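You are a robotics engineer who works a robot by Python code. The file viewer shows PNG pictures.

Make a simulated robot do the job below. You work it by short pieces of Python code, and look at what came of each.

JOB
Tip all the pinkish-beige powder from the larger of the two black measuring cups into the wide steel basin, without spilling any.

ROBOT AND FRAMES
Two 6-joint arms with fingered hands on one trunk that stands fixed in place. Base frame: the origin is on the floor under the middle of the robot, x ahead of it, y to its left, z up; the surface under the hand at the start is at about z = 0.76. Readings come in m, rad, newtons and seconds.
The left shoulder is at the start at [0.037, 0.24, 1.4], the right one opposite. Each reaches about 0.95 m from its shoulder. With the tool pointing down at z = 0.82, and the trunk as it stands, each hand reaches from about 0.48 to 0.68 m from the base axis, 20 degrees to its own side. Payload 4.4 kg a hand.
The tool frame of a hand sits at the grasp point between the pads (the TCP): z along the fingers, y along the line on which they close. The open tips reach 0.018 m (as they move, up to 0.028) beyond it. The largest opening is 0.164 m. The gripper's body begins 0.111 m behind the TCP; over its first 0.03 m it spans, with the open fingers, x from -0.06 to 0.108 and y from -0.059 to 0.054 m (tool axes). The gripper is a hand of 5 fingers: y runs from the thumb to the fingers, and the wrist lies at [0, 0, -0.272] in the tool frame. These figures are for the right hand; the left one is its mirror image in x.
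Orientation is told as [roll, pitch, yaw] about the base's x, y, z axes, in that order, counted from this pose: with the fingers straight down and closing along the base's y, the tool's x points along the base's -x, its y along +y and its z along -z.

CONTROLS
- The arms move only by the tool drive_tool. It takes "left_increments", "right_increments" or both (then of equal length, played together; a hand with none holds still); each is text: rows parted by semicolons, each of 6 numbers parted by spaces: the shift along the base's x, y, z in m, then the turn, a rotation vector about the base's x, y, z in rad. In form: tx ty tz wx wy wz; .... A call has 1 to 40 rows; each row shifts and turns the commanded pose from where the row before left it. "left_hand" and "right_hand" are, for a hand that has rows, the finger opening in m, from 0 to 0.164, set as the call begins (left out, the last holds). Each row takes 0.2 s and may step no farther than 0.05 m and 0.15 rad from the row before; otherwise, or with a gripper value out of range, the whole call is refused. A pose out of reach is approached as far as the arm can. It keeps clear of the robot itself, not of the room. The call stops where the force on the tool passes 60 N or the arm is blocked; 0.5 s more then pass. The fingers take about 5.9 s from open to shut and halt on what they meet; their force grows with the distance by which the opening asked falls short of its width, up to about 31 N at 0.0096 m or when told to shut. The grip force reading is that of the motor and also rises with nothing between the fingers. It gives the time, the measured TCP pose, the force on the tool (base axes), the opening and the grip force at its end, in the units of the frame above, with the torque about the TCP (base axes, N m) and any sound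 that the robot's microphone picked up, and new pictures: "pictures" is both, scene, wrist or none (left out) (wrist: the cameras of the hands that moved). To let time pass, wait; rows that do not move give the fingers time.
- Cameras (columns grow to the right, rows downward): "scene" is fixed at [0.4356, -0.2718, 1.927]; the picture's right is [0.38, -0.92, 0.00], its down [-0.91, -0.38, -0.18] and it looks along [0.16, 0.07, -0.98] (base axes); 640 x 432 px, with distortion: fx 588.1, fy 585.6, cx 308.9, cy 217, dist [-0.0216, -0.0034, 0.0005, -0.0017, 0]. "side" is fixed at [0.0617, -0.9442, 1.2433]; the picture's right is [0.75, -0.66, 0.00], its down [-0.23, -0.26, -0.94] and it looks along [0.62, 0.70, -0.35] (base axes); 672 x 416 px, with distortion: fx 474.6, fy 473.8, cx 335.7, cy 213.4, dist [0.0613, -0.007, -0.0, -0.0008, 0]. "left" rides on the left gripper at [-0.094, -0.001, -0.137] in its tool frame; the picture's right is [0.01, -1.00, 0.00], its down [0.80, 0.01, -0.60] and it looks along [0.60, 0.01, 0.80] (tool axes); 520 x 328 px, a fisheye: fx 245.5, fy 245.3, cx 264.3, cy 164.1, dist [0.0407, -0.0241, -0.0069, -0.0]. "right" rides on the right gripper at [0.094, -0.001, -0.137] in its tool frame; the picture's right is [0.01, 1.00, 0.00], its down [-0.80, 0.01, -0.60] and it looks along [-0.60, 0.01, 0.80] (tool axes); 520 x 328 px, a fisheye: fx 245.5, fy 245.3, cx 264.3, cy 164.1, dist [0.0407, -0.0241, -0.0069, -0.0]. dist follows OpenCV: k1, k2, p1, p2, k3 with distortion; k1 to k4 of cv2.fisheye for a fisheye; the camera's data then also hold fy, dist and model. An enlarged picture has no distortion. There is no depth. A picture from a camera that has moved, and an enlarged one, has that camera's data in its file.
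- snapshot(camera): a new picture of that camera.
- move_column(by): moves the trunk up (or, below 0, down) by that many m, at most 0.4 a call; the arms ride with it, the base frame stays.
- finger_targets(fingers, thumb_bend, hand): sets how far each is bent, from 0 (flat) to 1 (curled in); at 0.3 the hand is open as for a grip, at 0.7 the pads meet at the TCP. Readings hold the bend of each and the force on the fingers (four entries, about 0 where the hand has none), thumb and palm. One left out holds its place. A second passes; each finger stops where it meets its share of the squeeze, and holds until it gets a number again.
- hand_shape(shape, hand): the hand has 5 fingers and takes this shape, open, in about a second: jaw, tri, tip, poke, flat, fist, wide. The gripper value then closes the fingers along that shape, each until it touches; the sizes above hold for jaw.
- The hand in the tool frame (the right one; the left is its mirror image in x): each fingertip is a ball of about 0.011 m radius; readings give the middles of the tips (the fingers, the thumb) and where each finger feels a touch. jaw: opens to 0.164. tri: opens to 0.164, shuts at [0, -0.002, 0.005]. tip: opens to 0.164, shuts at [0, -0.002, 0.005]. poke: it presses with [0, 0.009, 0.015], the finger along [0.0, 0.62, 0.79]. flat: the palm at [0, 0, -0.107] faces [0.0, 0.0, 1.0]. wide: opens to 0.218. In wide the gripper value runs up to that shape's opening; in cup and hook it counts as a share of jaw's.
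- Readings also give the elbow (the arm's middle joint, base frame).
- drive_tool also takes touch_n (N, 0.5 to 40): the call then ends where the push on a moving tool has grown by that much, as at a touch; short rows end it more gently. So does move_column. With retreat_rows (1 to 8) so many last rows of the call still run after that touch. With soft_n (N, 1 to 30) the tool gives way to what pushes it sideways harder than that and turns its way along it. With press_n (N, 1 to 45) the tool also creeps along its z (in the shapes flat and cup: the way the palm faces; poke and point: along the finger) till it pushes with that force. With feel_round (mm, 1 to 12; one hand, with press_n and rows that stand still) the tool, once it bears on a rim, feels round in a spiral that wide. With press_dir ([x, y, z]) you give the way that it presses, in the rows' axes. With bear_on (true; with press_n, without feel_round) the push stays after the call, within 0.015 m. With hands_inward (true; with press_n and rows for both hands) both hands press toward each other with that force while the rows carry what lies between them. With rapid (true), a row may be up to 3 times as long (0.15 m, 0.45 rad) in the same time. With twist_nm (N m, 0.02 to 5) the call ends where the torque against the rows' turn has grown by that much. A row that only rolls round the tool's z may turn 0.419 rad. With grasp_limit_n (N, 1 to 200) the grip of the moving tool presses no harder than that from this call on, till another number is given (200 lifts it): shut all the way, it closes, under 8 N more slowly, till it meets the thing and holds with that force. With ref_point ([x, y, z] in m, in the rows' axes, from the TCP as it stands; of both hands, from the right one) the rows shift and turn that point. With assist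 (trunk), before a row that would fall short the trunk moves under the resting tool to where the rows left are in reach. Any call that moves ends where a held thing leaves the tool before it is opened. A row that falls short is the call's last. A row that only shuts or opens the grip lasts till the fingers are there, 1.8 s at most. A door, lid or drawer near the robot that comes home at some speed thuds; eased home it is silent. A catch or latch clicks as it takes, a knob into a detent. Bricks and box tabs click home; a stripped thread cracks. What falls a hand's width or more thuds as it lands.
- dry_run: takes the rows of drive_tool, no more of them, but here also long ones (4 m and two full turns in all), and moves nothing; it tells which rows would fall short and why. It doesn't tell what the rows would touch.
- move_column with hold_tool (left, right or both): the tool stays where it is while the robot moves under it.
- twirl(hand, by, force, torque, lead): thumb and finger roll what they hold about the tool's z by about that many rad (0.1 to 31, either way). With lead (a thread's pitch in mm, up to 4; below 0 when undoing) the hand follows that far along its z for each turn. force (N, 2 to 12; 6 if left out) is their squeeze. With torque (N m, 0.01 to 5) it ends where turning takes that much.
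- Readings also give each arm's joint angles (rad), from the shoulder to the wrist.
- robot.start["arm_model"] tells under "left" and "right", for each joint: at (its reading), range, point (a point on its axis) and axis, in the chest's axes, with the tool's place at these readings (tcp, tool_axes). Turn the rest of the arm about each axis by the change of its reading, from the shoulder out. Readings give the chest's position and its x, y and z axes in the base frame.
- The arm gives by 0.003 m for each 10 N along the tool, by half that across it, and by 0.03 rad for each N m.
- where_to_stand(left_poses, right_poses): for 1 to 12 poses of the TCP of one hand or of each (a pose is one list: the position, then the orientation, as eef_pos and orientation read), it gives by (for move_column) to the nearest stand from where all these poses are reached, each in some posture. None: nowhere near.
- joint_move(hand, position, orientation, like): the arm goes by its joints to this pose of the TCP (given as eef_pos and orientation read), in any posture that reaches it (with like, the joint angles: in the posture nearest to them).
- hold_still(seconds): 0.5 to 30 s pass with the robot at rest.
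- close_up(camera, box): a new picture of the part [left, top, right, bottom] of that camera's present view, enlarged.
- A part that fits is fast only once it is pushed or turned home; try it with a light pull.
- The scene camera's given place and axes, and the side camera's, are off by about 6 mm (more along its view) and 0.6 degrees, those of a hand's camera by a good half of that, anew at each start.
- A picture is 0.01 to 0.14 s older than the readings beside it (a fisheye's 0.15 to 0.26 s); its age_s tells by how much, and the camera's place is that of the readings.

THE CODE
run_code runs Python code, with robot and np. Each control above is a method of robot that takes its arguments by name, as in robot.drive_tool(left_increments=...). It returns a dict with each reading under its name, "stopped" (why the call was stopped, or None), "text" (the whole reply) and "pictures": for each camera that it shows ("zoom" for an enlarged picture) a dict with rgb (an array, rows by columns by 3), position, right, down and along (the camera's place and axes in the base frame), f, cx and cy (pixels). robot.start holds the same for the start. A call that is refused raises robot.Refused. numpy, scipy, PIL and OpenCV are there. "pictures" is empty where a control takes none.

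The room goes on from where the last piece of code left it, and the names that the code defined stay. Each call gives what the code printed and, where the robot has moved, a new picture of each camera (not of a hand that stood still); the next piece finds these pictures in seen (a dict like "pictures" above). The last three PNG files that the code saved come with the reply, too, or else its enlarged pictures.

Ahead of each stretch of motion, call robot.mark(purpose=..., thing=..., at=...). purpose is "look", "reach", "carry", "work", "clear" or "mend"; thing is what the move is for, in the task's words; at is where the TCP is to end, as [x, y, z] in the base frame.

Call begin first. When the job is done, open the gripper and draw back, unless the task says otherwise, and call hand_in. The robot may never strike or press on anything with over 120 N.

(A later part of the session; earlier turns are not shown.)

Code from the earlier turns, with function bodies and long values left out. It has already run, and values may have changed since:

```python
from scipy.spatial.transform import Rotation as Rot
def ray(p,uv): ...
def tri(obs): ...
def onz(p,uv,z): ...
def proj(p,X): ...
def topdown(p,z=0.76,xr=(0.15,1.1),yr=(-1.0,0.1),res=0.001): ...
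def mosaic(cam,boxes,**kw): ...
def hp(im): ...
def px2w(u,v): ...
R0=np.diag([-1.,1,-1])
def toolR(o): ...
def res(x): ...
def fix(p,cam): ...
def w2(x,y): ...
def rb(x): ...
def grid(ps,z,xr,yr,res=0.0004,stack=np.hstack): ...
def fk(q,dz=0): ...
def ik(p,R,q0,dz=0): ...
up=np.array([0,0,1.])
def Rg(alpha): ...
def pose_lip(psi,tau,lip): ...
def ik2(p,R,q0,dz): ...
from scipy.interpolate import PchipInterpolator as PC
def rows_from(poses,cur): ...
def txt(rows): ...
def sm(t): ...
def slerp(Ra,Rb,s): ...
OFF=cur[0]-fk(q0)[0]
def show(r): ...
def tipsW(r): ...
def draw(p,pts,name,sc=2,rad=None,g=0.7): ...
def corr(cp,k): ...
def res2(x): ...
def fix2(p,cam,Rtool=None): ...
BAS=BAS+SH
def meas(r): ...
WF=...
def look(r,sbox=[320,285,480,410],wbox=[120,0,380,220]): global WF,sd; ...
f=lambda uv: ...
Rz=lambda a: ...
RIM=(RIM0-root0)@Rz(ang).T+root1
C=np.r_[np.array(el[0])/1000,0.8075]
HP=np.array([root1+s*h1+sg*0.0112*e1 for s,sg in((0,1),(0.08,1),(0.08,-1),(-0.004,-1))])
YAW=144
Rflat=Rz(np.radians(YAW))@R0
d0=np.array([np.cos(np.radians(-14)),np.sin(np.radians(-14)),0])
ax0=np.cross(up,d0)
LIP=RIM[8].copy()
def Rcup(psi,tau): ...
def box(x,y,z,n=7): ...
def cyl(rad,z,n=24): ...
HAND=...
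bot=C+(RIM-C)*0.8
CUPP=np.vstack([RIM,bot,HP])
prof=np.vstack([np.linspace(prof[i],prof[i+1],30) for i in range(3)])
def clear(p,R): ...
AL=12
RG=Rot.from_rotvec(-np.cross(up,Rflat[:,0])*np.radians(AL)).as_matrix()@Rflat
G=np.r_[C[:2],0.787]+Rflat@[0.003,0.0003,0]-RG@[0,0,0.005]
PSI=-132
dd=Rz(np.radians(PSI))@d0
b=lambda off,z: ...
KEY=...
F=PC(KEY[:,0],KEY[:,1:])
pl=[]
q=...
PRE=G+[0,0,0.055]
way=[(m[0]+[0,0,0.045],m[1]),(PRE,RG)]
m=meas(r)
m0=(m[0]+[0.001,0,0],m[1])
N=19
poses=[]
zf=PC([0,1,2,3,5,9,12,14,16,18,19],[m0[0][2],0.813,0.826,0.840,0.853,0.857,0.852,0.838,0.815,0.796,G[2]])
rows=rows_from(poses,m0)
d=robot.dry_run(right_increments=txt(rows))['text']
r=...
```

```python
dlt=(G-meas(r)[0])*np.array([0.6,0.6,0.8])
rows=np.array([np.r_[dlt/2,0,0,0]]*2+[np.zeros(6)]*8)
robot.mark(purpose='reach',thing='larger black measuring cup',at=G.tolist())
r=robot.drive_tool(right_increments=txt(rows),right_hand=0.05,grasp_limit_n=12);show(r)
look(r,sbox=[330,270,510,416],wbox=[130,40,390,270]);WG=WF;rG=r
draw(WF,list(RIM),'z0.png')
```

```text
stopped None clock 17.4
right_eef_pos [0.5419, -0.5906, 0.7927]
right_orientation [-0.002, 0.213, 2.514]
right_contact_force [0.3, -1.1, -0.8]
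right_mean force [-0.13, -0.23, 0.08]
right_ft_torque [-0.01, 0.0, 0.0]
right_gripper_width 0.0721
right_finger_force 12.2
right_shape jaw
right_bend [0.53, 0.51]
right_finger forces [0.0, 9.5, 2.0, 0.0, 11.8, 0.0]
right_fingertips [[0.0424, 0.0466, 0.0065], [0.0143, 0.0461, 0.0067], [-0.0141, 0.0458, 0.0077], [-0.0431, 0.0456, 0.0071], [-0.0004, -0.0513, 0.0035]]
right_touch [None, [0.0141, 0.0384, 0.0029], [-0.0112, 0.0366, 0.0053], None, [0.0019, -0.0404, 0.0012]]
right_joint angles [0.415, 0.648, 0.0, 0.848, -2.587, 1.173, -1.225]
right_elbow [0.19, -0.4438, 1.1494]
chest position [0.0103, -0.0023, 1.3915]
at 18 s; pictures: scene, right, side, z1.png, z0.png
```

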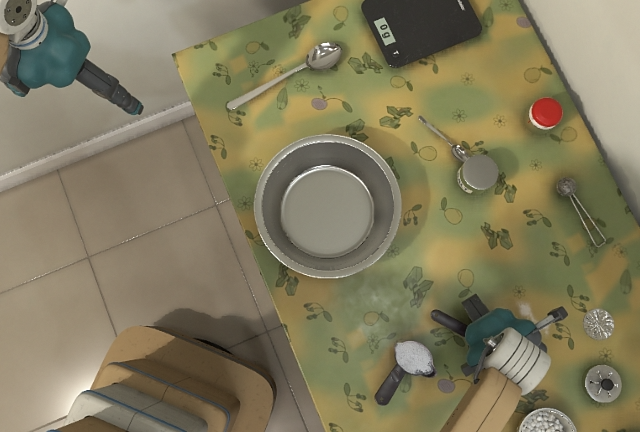

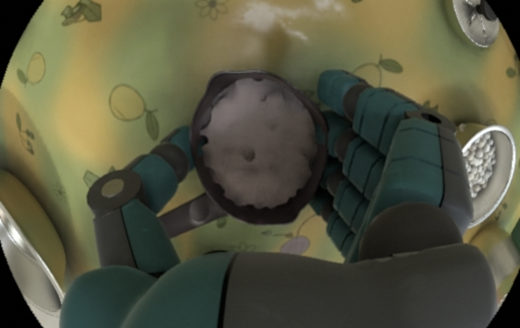

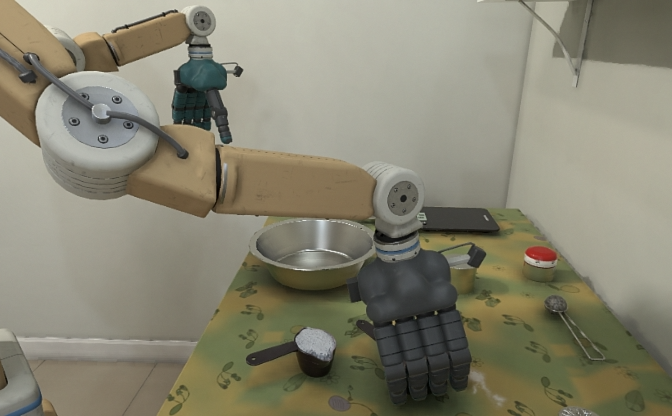

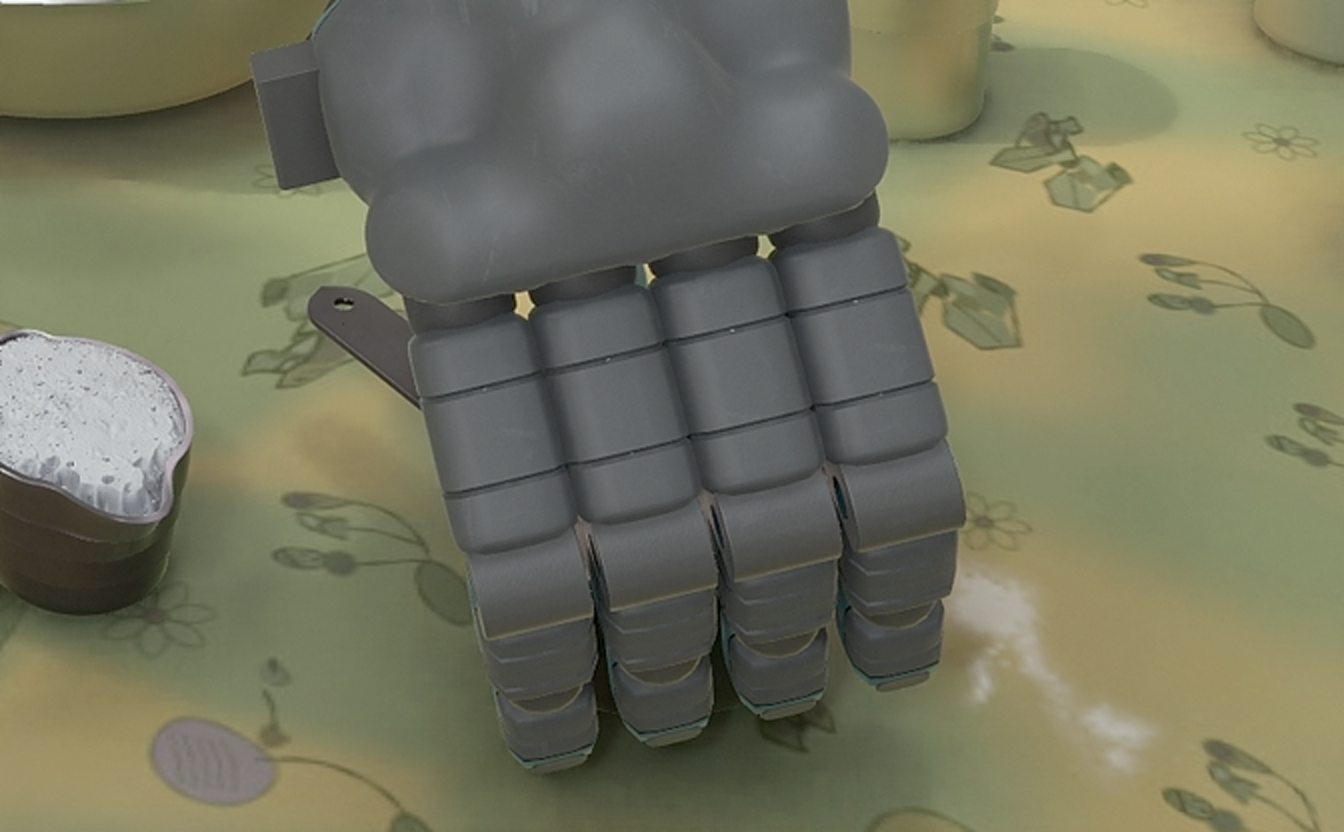

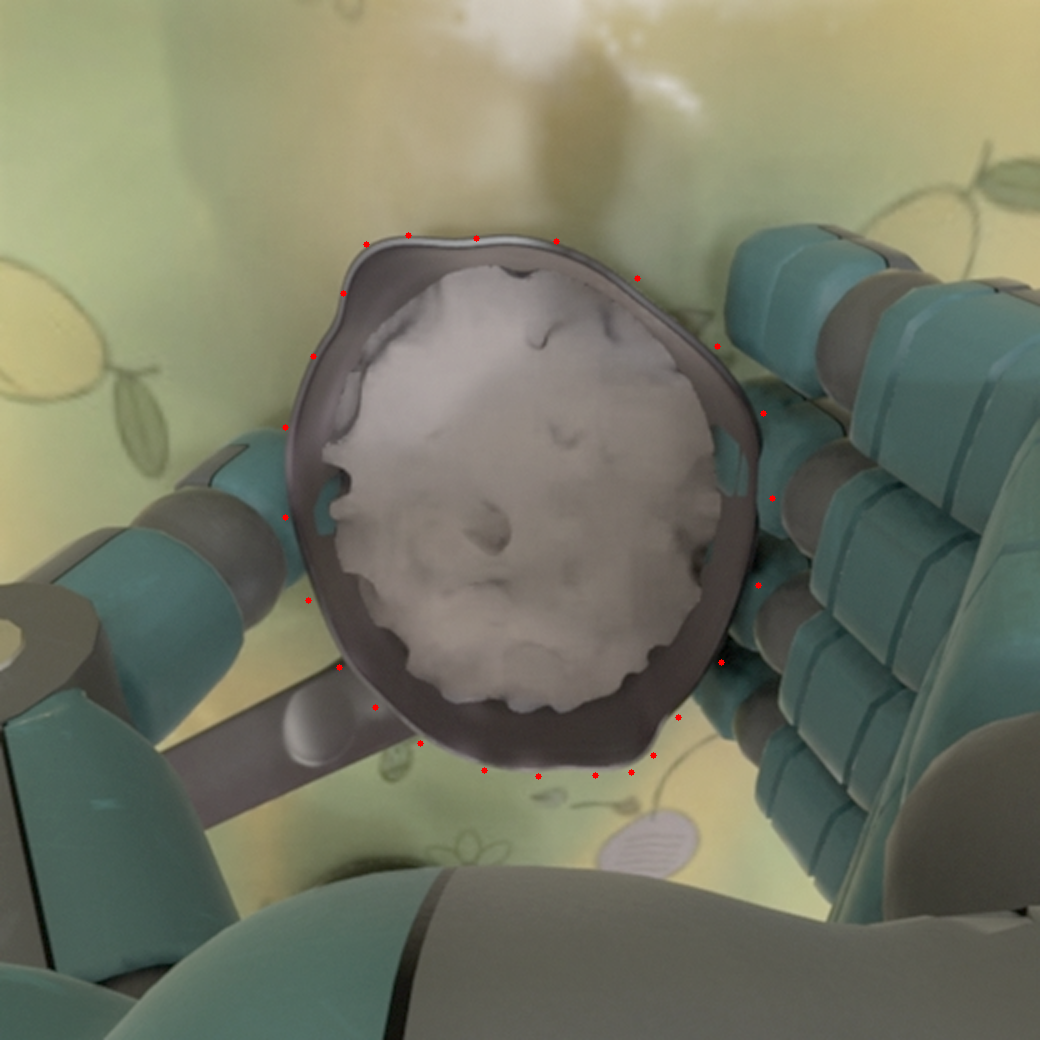

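```python
G,RG=meas(r)
poses=[(G+[0,0,0.045*sm(i/6)],RG) for i in range(1,7)]
robot.mark(purpose='carry',thing='larger black measuring cup',at=pose_lip(PSI,17,np.array(b(0.07,0.90)))[0].tolist())
r=robot.drive_tool(right_increments=txt(rows_from(poses,(G,RG))),grasp_limit_n=15);show(r);cur=poses[-1]
look(r,sbox=[330,250,510,416],wbox=[130,40,390,270])
def incup(P,r): m=meas(r);return m[0]+((P-G)@RG)@m[1].T
draw(WF,list(incup(RIM,r)),'z0.png')
```

```text
stopped None clock 19.1
right_eef_pos [0.541, -0.5899, 0.8372]
right_orientation [-0.002, 0.213, 2.512]
right_contact_force [-0.6, 0.8, -0.8]
right_ft_torque [-0.02, 0.01, -0.01]
right_gripper_width 0.0718
right_finger_force 15.6
right_shape jaw
right_bend [0.53, 0.51]
right_finger forces [0.1, 11.6, 2.6, 0.0, 14.9, 0.0]
right_fingertips [[0.0431, 0.0464, 0.0062], [0.0141, 0.0456, 0.0061], [-0.0149, 0.0457, 0.0064], [-0.0431, 0.0457, 0.0064], [0.0006, -0.0507, 0.0025]]
right_touch [None, [0.0129, 0.0388, 0.0033], [-0.0125, 0.037, 0.0045], None, [0.0014, -0.0401, 0.0013]]
right_joint angles [0.375, 0.702, 0.0, 1.028, -2.555, 1.302, -1.161]
right_elbow [0.1759, -0.4591, 1.1543]
chest position [0.0102, -0.0023, 1.3915]
at 19 s; pictures: scene, right, side, z1.png, z0.png
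```

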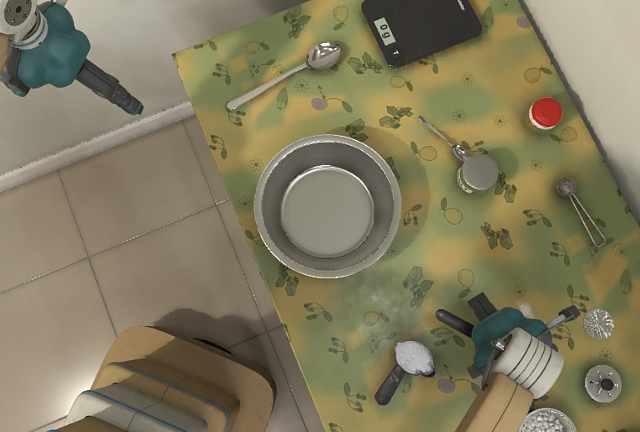

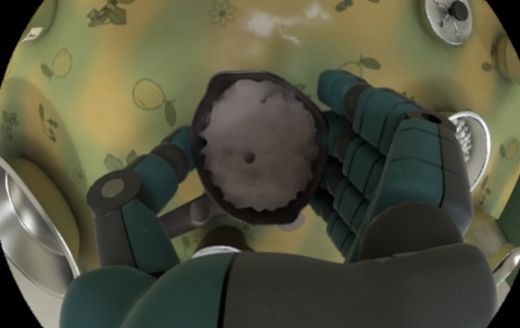

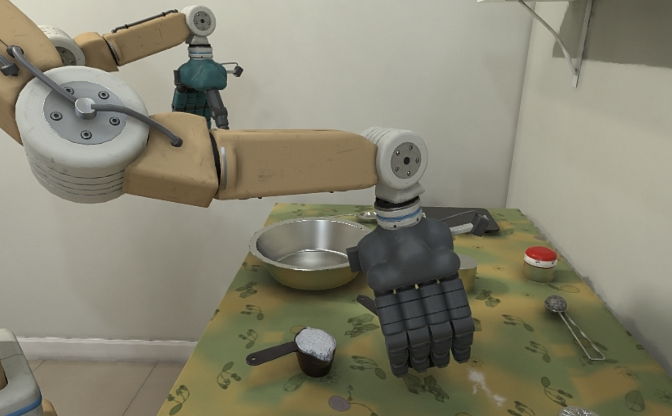

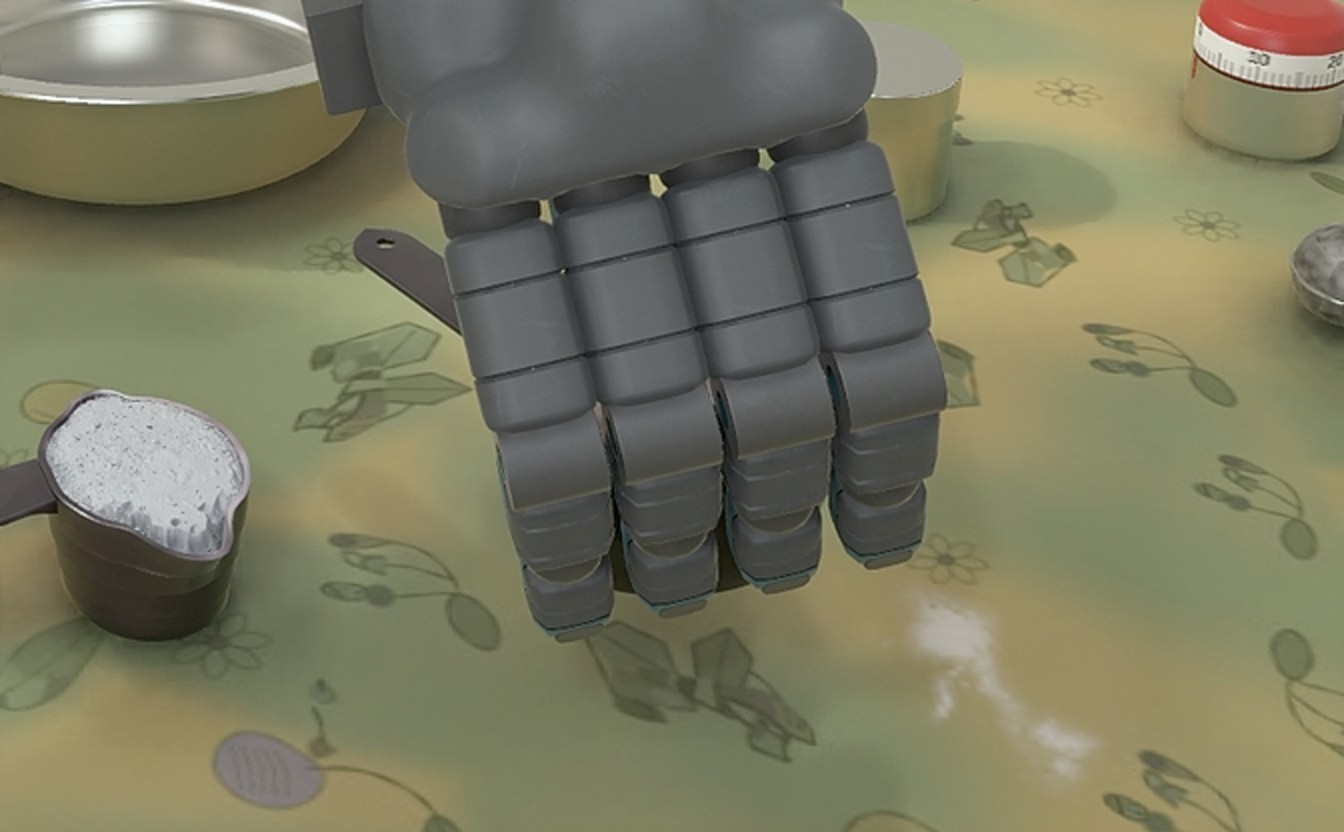

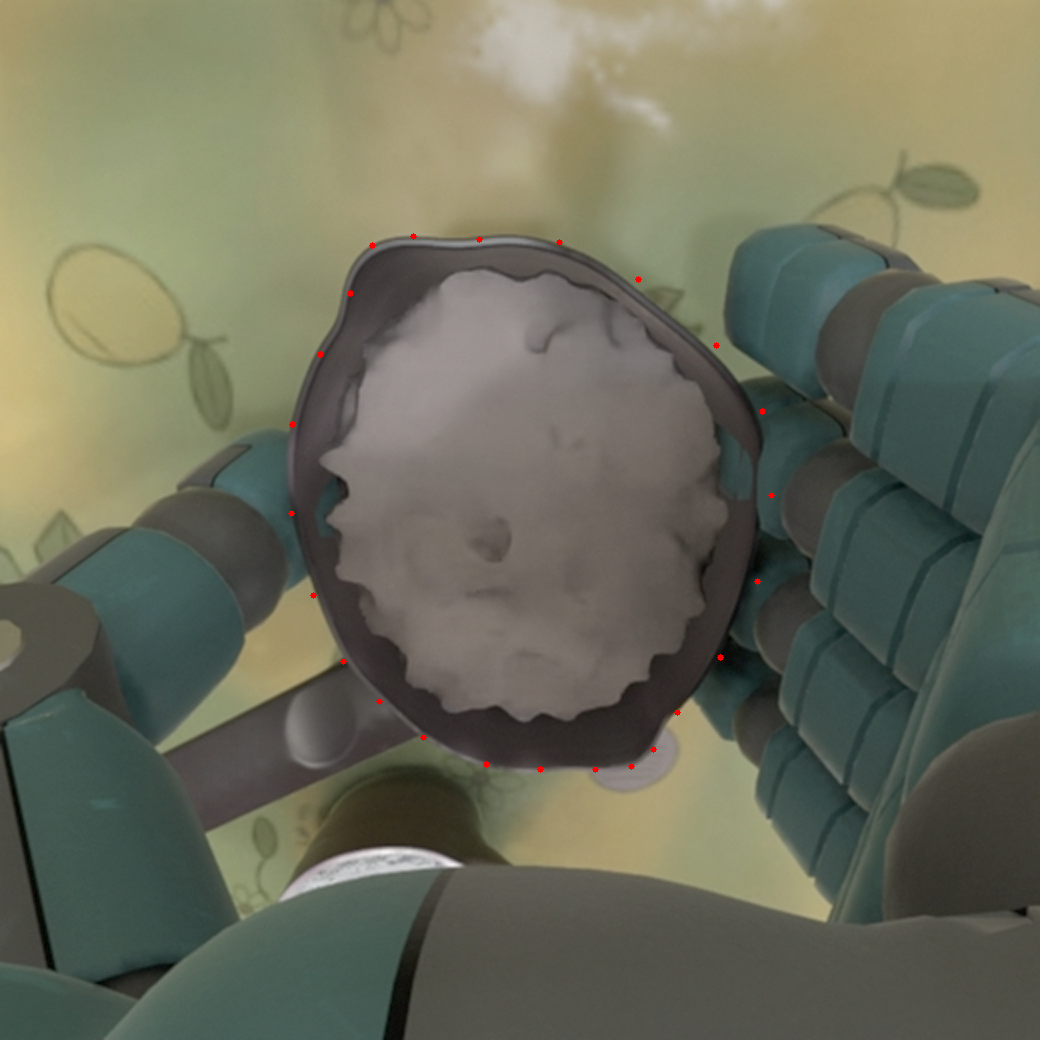

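```python
KEY=np.array([[0,0,0,*LIP],[1,0,0,LIP[0],LIP[1],LIP[2]+0.045],[2,PSI*0.3,0,0.585,-0.57,0.90],[3,PSI*0.75,6,0.575,-0.43,0.915],[4,PSI,16,*b(0.07,0.902)],[5,PSI,35,*b(0.02,0.865)],[6,PSI,60,*b(0,0.848)],[7,PSI,90,*b(0,0.888)],[8,PSI,110,*b(0,0.93)],[9,PSI,130,*b(0,0.968)],[10,PSI,145,*b(0,1.005)]])
F=PC(KEY[:,0],KEY[:,1:])
def at(t): k=F(t);return pose_lip(k[0],k[1],k[2:])
def retime(fn,t0,t1,N,ramp=0.25):
    ts=np.linspace(t0,t1,300);P=[fn(t) for t in ts];rw=rows_from(P[1:],P[0])
    s=np.r_[0,np.cumsum(np.hypot(np.linalg.norm(rw[:,:3],axis=1),0.2*np.linalg.norm(rw[:,3:],axis=1)))]
    u=(np.arange(N)+0.5)/N;v=np.minimum(1,np.minimum(u,1-u)/ramp);c=np.cumsum(v)/v.sum()
    return [fn(t) for t in np.interp(c*s[-1],s,ts)]
TC=4.3
poses=retime(at,1,TC,28);rows=rows_from(poses,cur);print(np.linalg.norm(rows[:,:3],axis=1).max(),np.linalg.norm(rows[:,3:],axis=1).max(),min(clear(*p) for p in poses),F(TC))
q=r['right_joint angles'];j5=[]
for p,R in poses: q,er=ik2(p-OFF,R,q,0);j5.append(round(float(q[4]),2))
print(j5)
d=robot.dry_run(right_increments=txt(rows))['text'];print(d)
if d.startswith('every row'):
    robot.mark(purpose='carry',thing='larger black measuring cup',at=poses[-1][0].tolist())
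    r=robot.drive_tool(right_increments=txt(rows));show(r);cur=poses[-1];print(cur[0])
    look(r,sbox=[220,130,420,310],wbox=[110,0,410,270]);draw(WF,list(incup(RIM,r)),'z0.png')
```

```text
0.025673733735391464 0.13973669258421303 0.03494228466910023 [-132.           20.66997962    0.60752242   -0.23618707    0.89264739]
[-2.56, -2.56, -2.57, -2.59, -2.62, -2.66, -2.7, -2.74, -2.79, -2.82, -2.85, -2.86, -2.86, -2.86, -2.86, -2.85, -2.84, -2.83, -2.82, -2.82, -2.82, -2.82, -2.82, -2.82, -2.82, -2.8, -2.79, -2.79]
every row is in reach
right fingertips at the last pose, as now bent (base frame): [[0.602, -0.162, 0.894], [0.63, -0.156, 0.897], [0.658, -0.15, 0.901], [0.686, -0.144, 0.904], [0.666, -0.247, 0.89]]
stopped None clock 24.9
right_eef_pos [0.6547, -0.1973, 0.9004]
right_orientation [0.131, -0.119, 0.22]
right_contact_force [-0.2, 0.3, -1.7]
right_ft_torque [0.0, -0.02, 0.0]
right_gripper_width 0.0717
right_finger_force 15.0
right_shape jaw
right_bend [0.53, 0.51]
right_finger forces [0.0, 11.4, 2.8, 0.0, 14.8, 0.0]
right_fingertips [[0.0431, 0.0464, 0.0062], [0.0141, 0.0456, 0.0061], [-0.0149, 0.0457, 0.0064], [-0.0431, 0.0457, 0.0064], [0.0006, -0.0507, 0.0025]]
right_touch [None, [0.0128, 0.0374, 0.003], [-0.0115, 0.0372, 0.0056], None, [0.0014, -0.0401, 0.0009]]
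right_joint angles [0.747, 0.18, 0.0, 0.99, -2.787, 1.597, 1.47]
right_elbow [0.2981, -0.2672, 1.1596]
chest position [0.0124, -0.0006, 1.3914]
[ 0.65390391 -0.19889473  0.89920337]
at 25 s; pictures: scene, right, side, z1.png, z0.png
```

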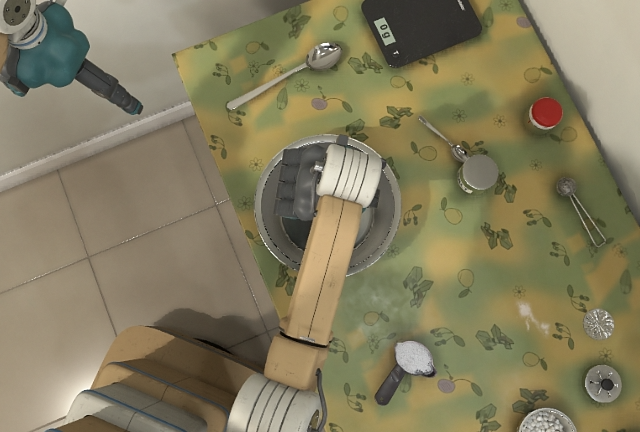

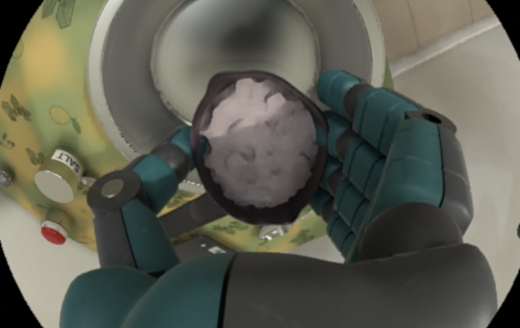

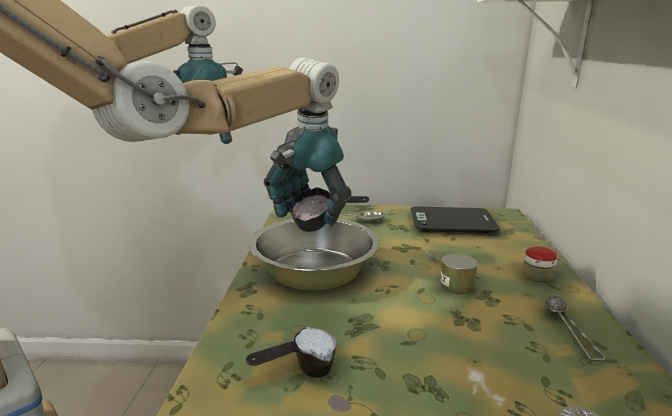

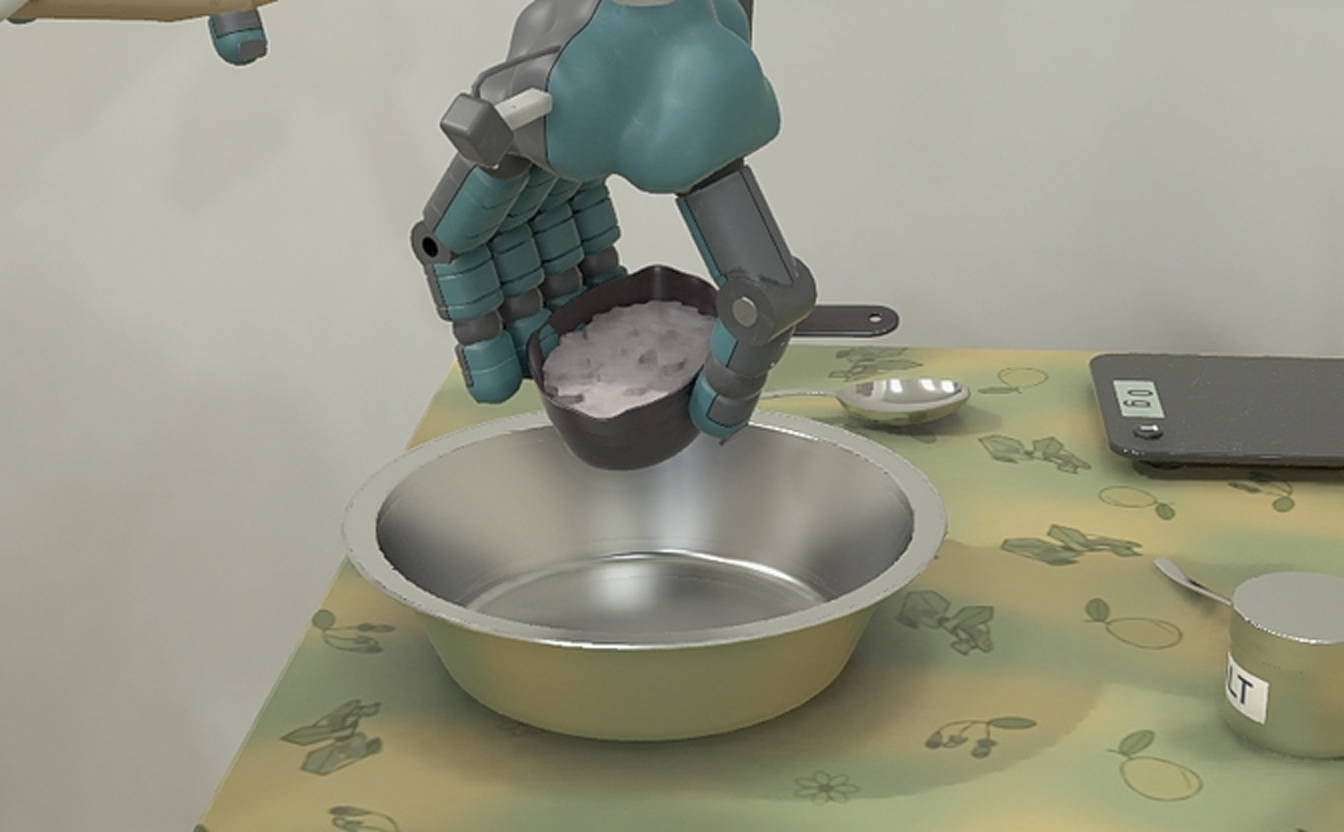

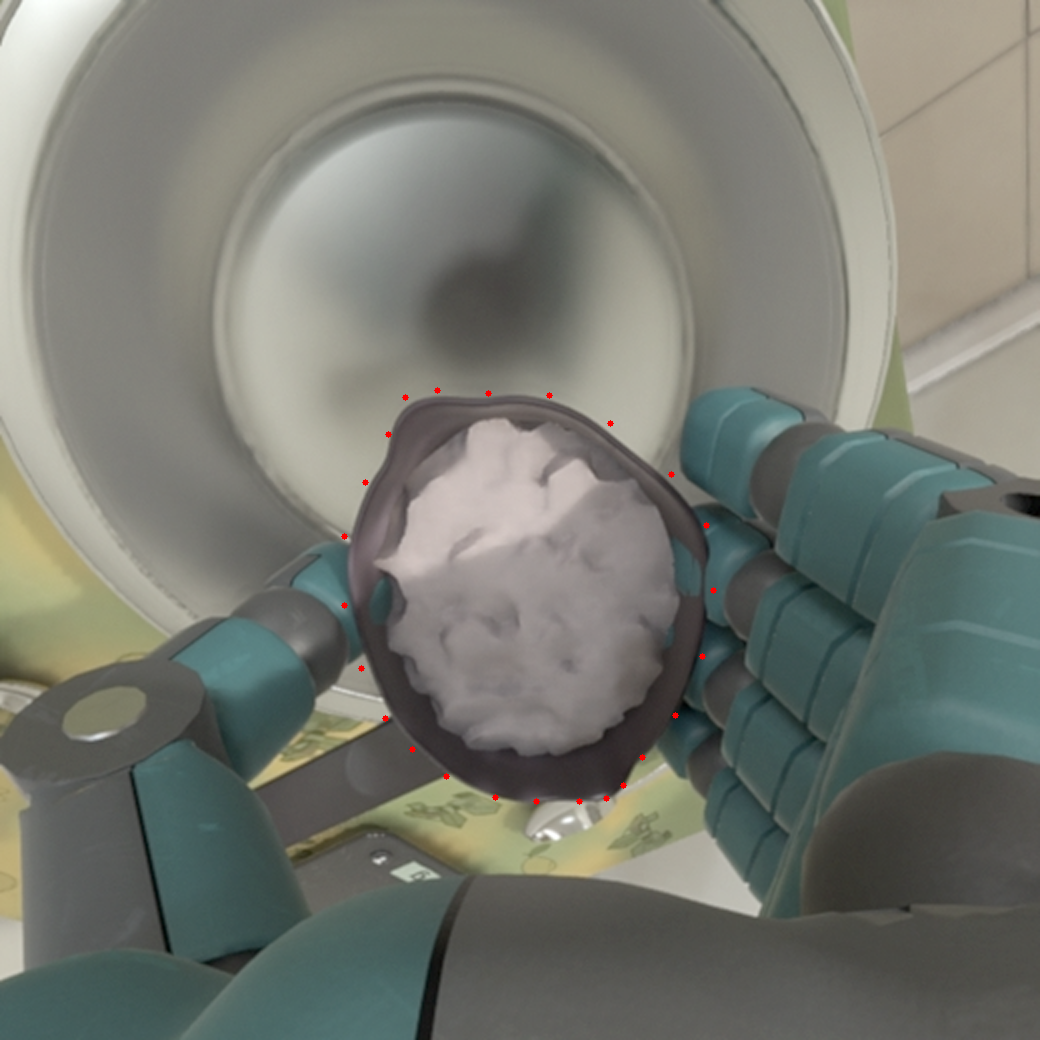

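```python
T1=6.85
poses=retime(at,TC,T1,26,ramp=0.12);rows=rows_from(poses,cur);print(np.linalg.norm(rows[:,3:],axis=1).max(),min(clear(*p) for p in poses),F(T1))
d=robot.dry_run(right_increments=txt(rows))['text'];print(d)
if d.startswith('every row'):
    robot.mark(purpose='work',thing='tip the pinkish-beige powder into the wide steel basin',at=poses[-1][0].tolist())
    r=robot.drive_tool(right_increments=txt(rows));show(r);cur=poses[-1];print(cur[0])
    look(r,sbox=[200,130,410,310],wbox=[110,0,410,270]);draw(WF,list(incup(RIM,r)),'z0.png')
```

```text
0.05551434025520346 0.02967608097922176 [-132.           86.09809091    0.654        -0.2092        0.88112927]
every row is in reach
right fingertips at the last pose, as now bent (base frame): [[0.63, -0.148, 0.915], [0.643, -0.152, 0.941], [0.655, -0.156, 0.966], [0.667, -0.161, 0.991], [0.694, -0.232, 0.918]]
stopped None clock 30.9
right_eef_pos [0.6665, -0.1932, 0.9387]
right_orientation [0.961, -1.101, -0.344]
right_contact_force [0.5, -0.3, -1.7]
right_ft_torque [0.04, -0.03, -0.03]
right_gripper_width 0.0717
right_finger_force 15.1
right_shape jaw
right_bend [0.53, 0.51]
right_finger forces [0.0, 11.7, 2.6, 0.0, 15.1, 0.1]
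right_fingertips [[0.0431, 0.0464, 0.0062], [0.0141, 0.0456, 0.0061], [-0.0149, 0.0457, 0.0064], [-0.0431, 0.0457, 0.0064], [0.0006, -0.0507, 0.0025]]
right_touch [None, [0.0132, 0.0374, 0.0024], [-0.0121, 0.0375, 0.0048], None, [0.0019, -0.0405, 0.0008]]
right_joint angles [0.216, 0.295, 0.0, 1.276, -1.585, 0.705, 0.579]
right_elbow [0.1298, -0.3408, 1.0668]
chest position [0.0097, -0.0011, 1.3902]
[ 0.66671712 -0.19461456  0.93779039]
at 32 s; pictures: scene, right, side, z1.png, z0.png
```

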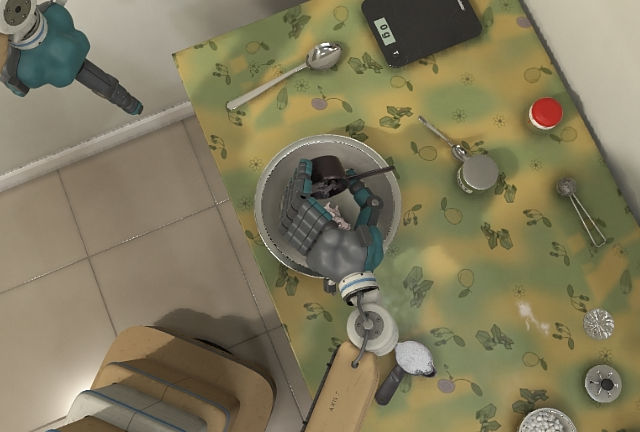

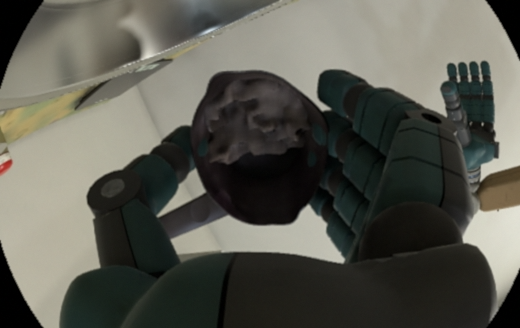

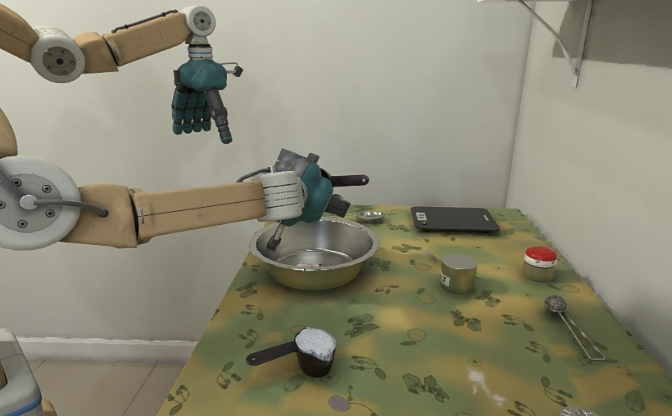

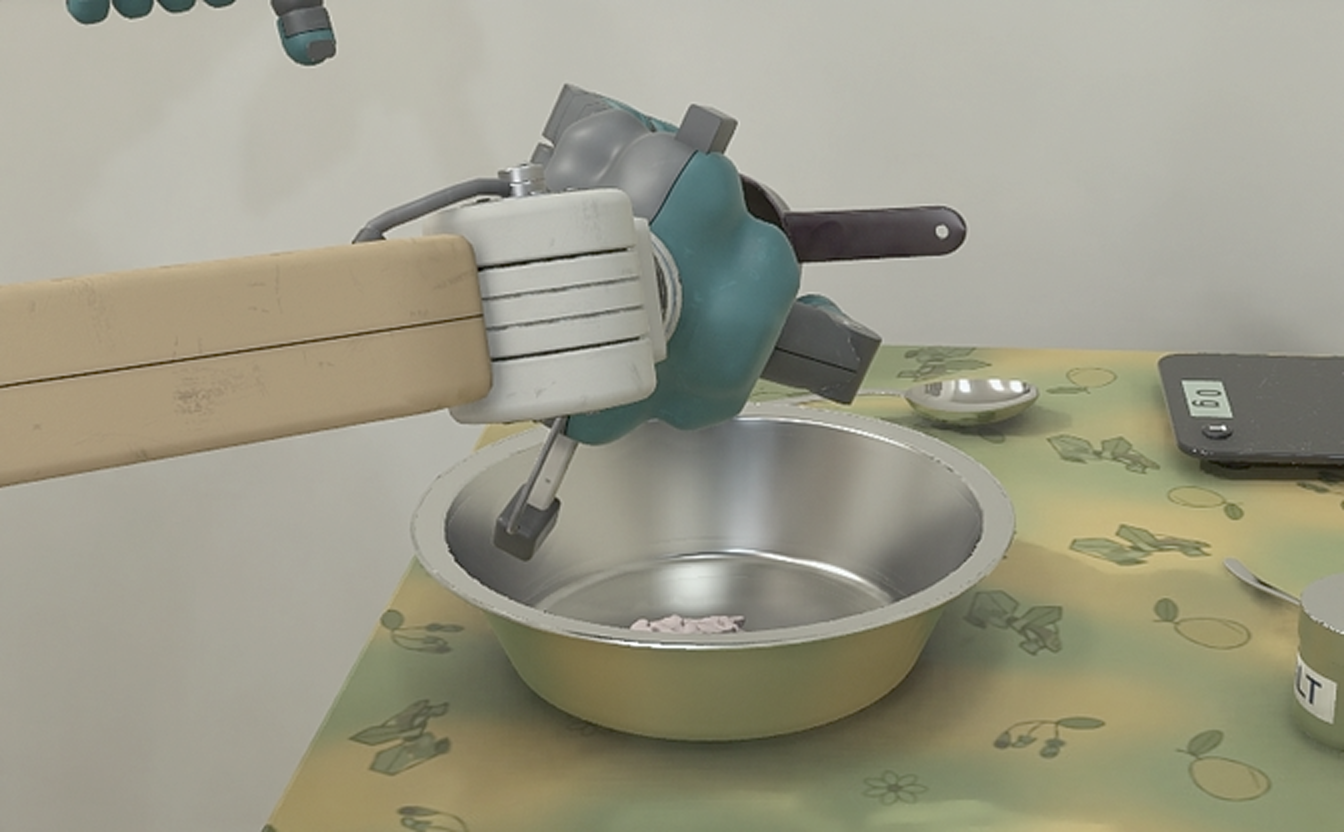

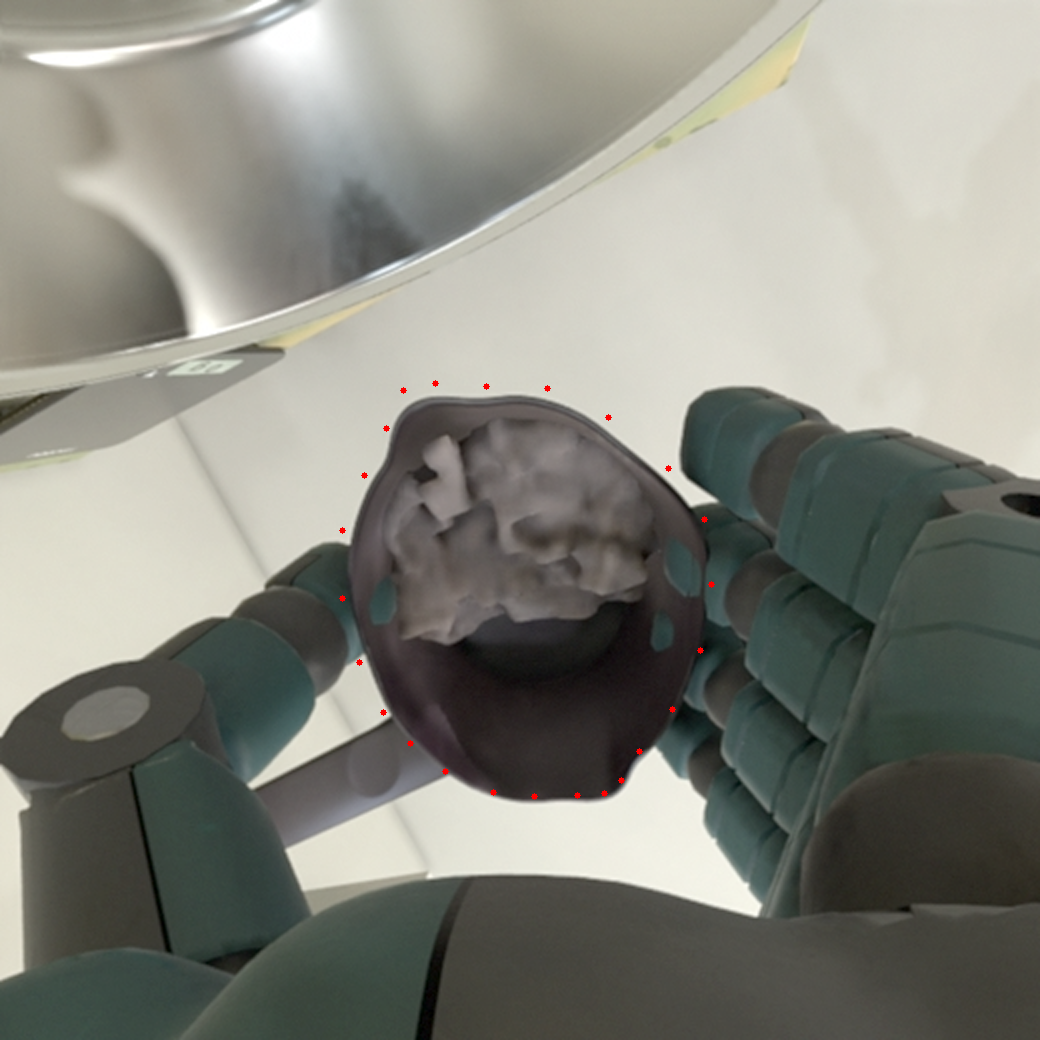

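```python
sc=fix2(robot.close_up(camera='scene',box=[230,120,430,300])['pictures']['zoom'],'scene')
lip=incup(LIP,r);print(lip)
draw(sc,[np.r_[BAS[:2],0.765],np.r_[lip[:2],0.765]],'z0.png')
```

```text
[ 0.65396939 -0.20769938  0.88197528]
at 32 s; pictures: z0.png
```

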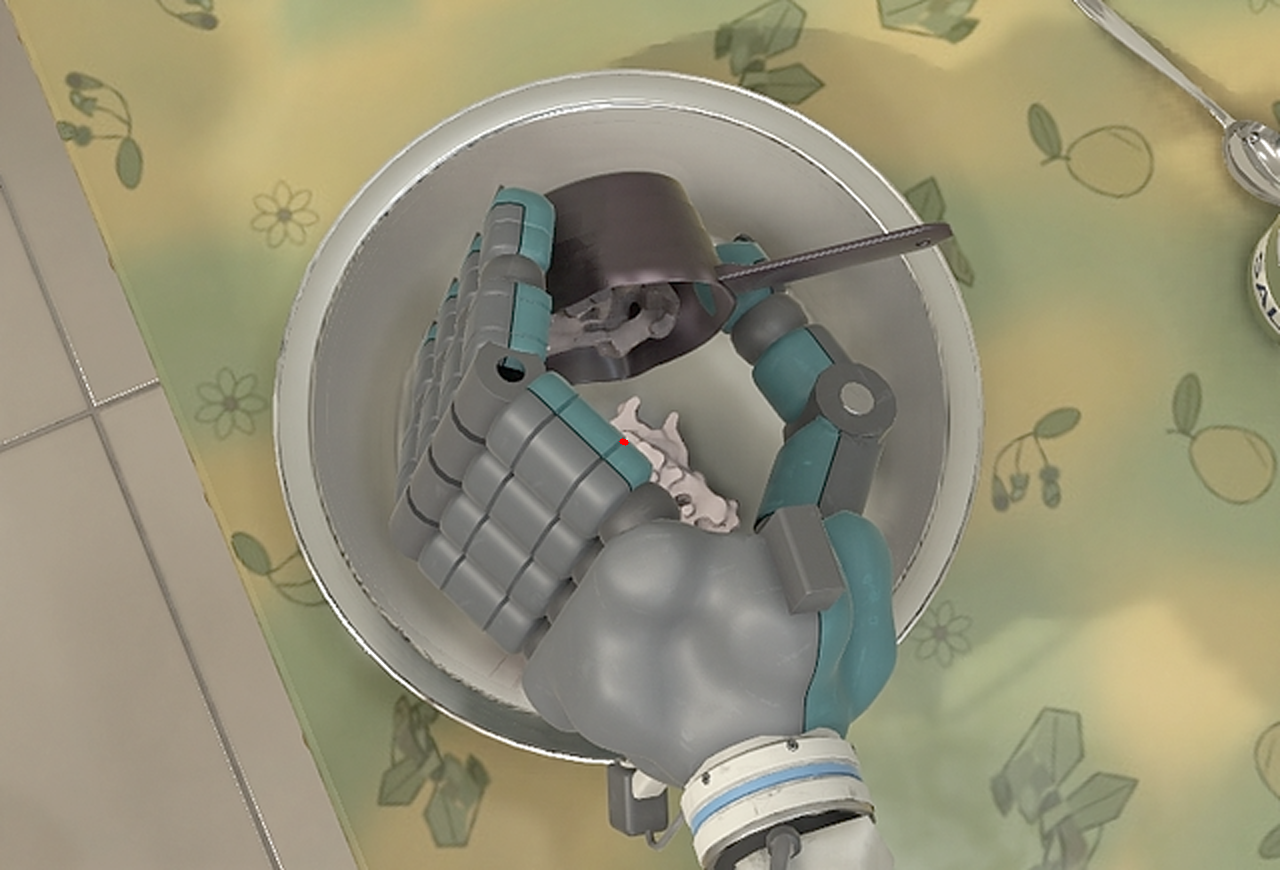

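```python
k1=F(T1)
KEY2=np.array([[0,*k1],[1,PSI,100,*b(-0.014,0.908)],[2,PSI,110,*b(-0.02,0.929)],[3,PSI-1,120,*b(-0.022,0.946)],[4,PSI-3,130,*b(-0.022,0.962)]])
F2=PC(KEY2[:,0],KEY2[:,1:])
def at2(t): k=F2(t);return pose_lip(k[0],k[1],k[2:])
poses=retime(at2,0,4,22,ramp=0.12);rows=rows_from(poses,cur);print(np.linalg.norm(rows[:,3:],axis=1).max(),[round(float(clear(*p)),3) for p in poses])
q=r['right_joint angles']
for p,R in poses[::3]: q,er=ik2(p-OFF,R,q,0)
print(q.round(2),fk(q)[2].round(2))
d=robot.dry_run(right_increments=txt(rows))['text'];print(d)
if d.startswith('every row') and min(clear(*p) for p in poses)>0.015:
    robot.mark(purpose='work',thing='tip the pinkish-beige powder into the wide steel basin',at=poses[-1][0].tolist())
    r=robot.drive_tool(right_increments=txt(rows));show(r);cur=poses[-1];print(cur[0])
    look(r,sbox=[190,110,420,330],wbox=[150,20,370,250]);draw(WF,[],'z0.png',g=0.5)
    sc=fix2(robot.close_up(camera='scene',box=[230,120,430,300])['pictures']['zoom'],'scene');draw(sc,[],'z2.png')
```

```text
0.041470599661201576 [0.03, 0.029, 0.029, 0.029, 0.029, 0.028, 0.028, 0.027, 0.026, 0.025, 0.024, 0.022, 0.021, 0.02, 0.019, 0.02, 0.022, 0.023, 0.024, 0.024, 0.024, 0.024]
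[ 0.37  0.22  0.    0.66 -0.41  1.25 -0.58] [[ 0.02 -0.17  1.39]
 [ 0.03 -0.24  1.39]
 [ 0.07 -0.26  1.3 ]
 [ 0.18 -0.31  1.08]
 [ 0.26 -0.32  1.  ]
 [ 0.45 -0.34  0.89]
 [ 0.49 -0.32  0.92]]
every row is in reach
right fingertips at the last pose, as now bent (base frame): [[0.628, -0.148, 0.996], [0.623, -0.164, 1.02], [0.618, -0.179, 1.043], [0.613, -0.194, 1.067], [0.684, -0.238, 1.002]]
stopped None clock 36.9
right_eef_pos [0.6465, -0.205, 1.0154]
right_orientation [2.598, -0.976, -1.883]
right_contact_force [1.3, -1.3, -0.2]
right_ft_torque [0.0, -0.03, -0.06]
right_gripper_width 0.0717
right_finger_force 14.6
right_shape jaw
right_bend [0.53, 0.51]
right_finger forces [0.0, 11.8, 2.7, 0.0, 14.9, 0.0]
right_fingertips [[0.0431, 0.0464, 0.0062], [0.0141, 0.0456, 0.0061], [-0.0149, 0.0457, 0.0064], [-0.0431, 0.0457, 0.0064], [0.0006, -0.0507, 0.0025]]
right_touch [None, [0.0136, 0.0378, 0.0028], [-0.0123, 0.0368, 0.0052], None, [0.002, -0.0403, 0.0011]]
right_joint angles [0.375, 0.22, 0.0, 0.653, -0.405, 1.258, -0.586]
right_elbow [0.1852, -0.3089, 1.0838]
chest position [0.01, -0.0007, 1.3902]
[ 0.64754408 -0.20592537  1.01579233]
at 37 s; pictures: scene, right, side, z1.png, z0.png, z2.png
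```

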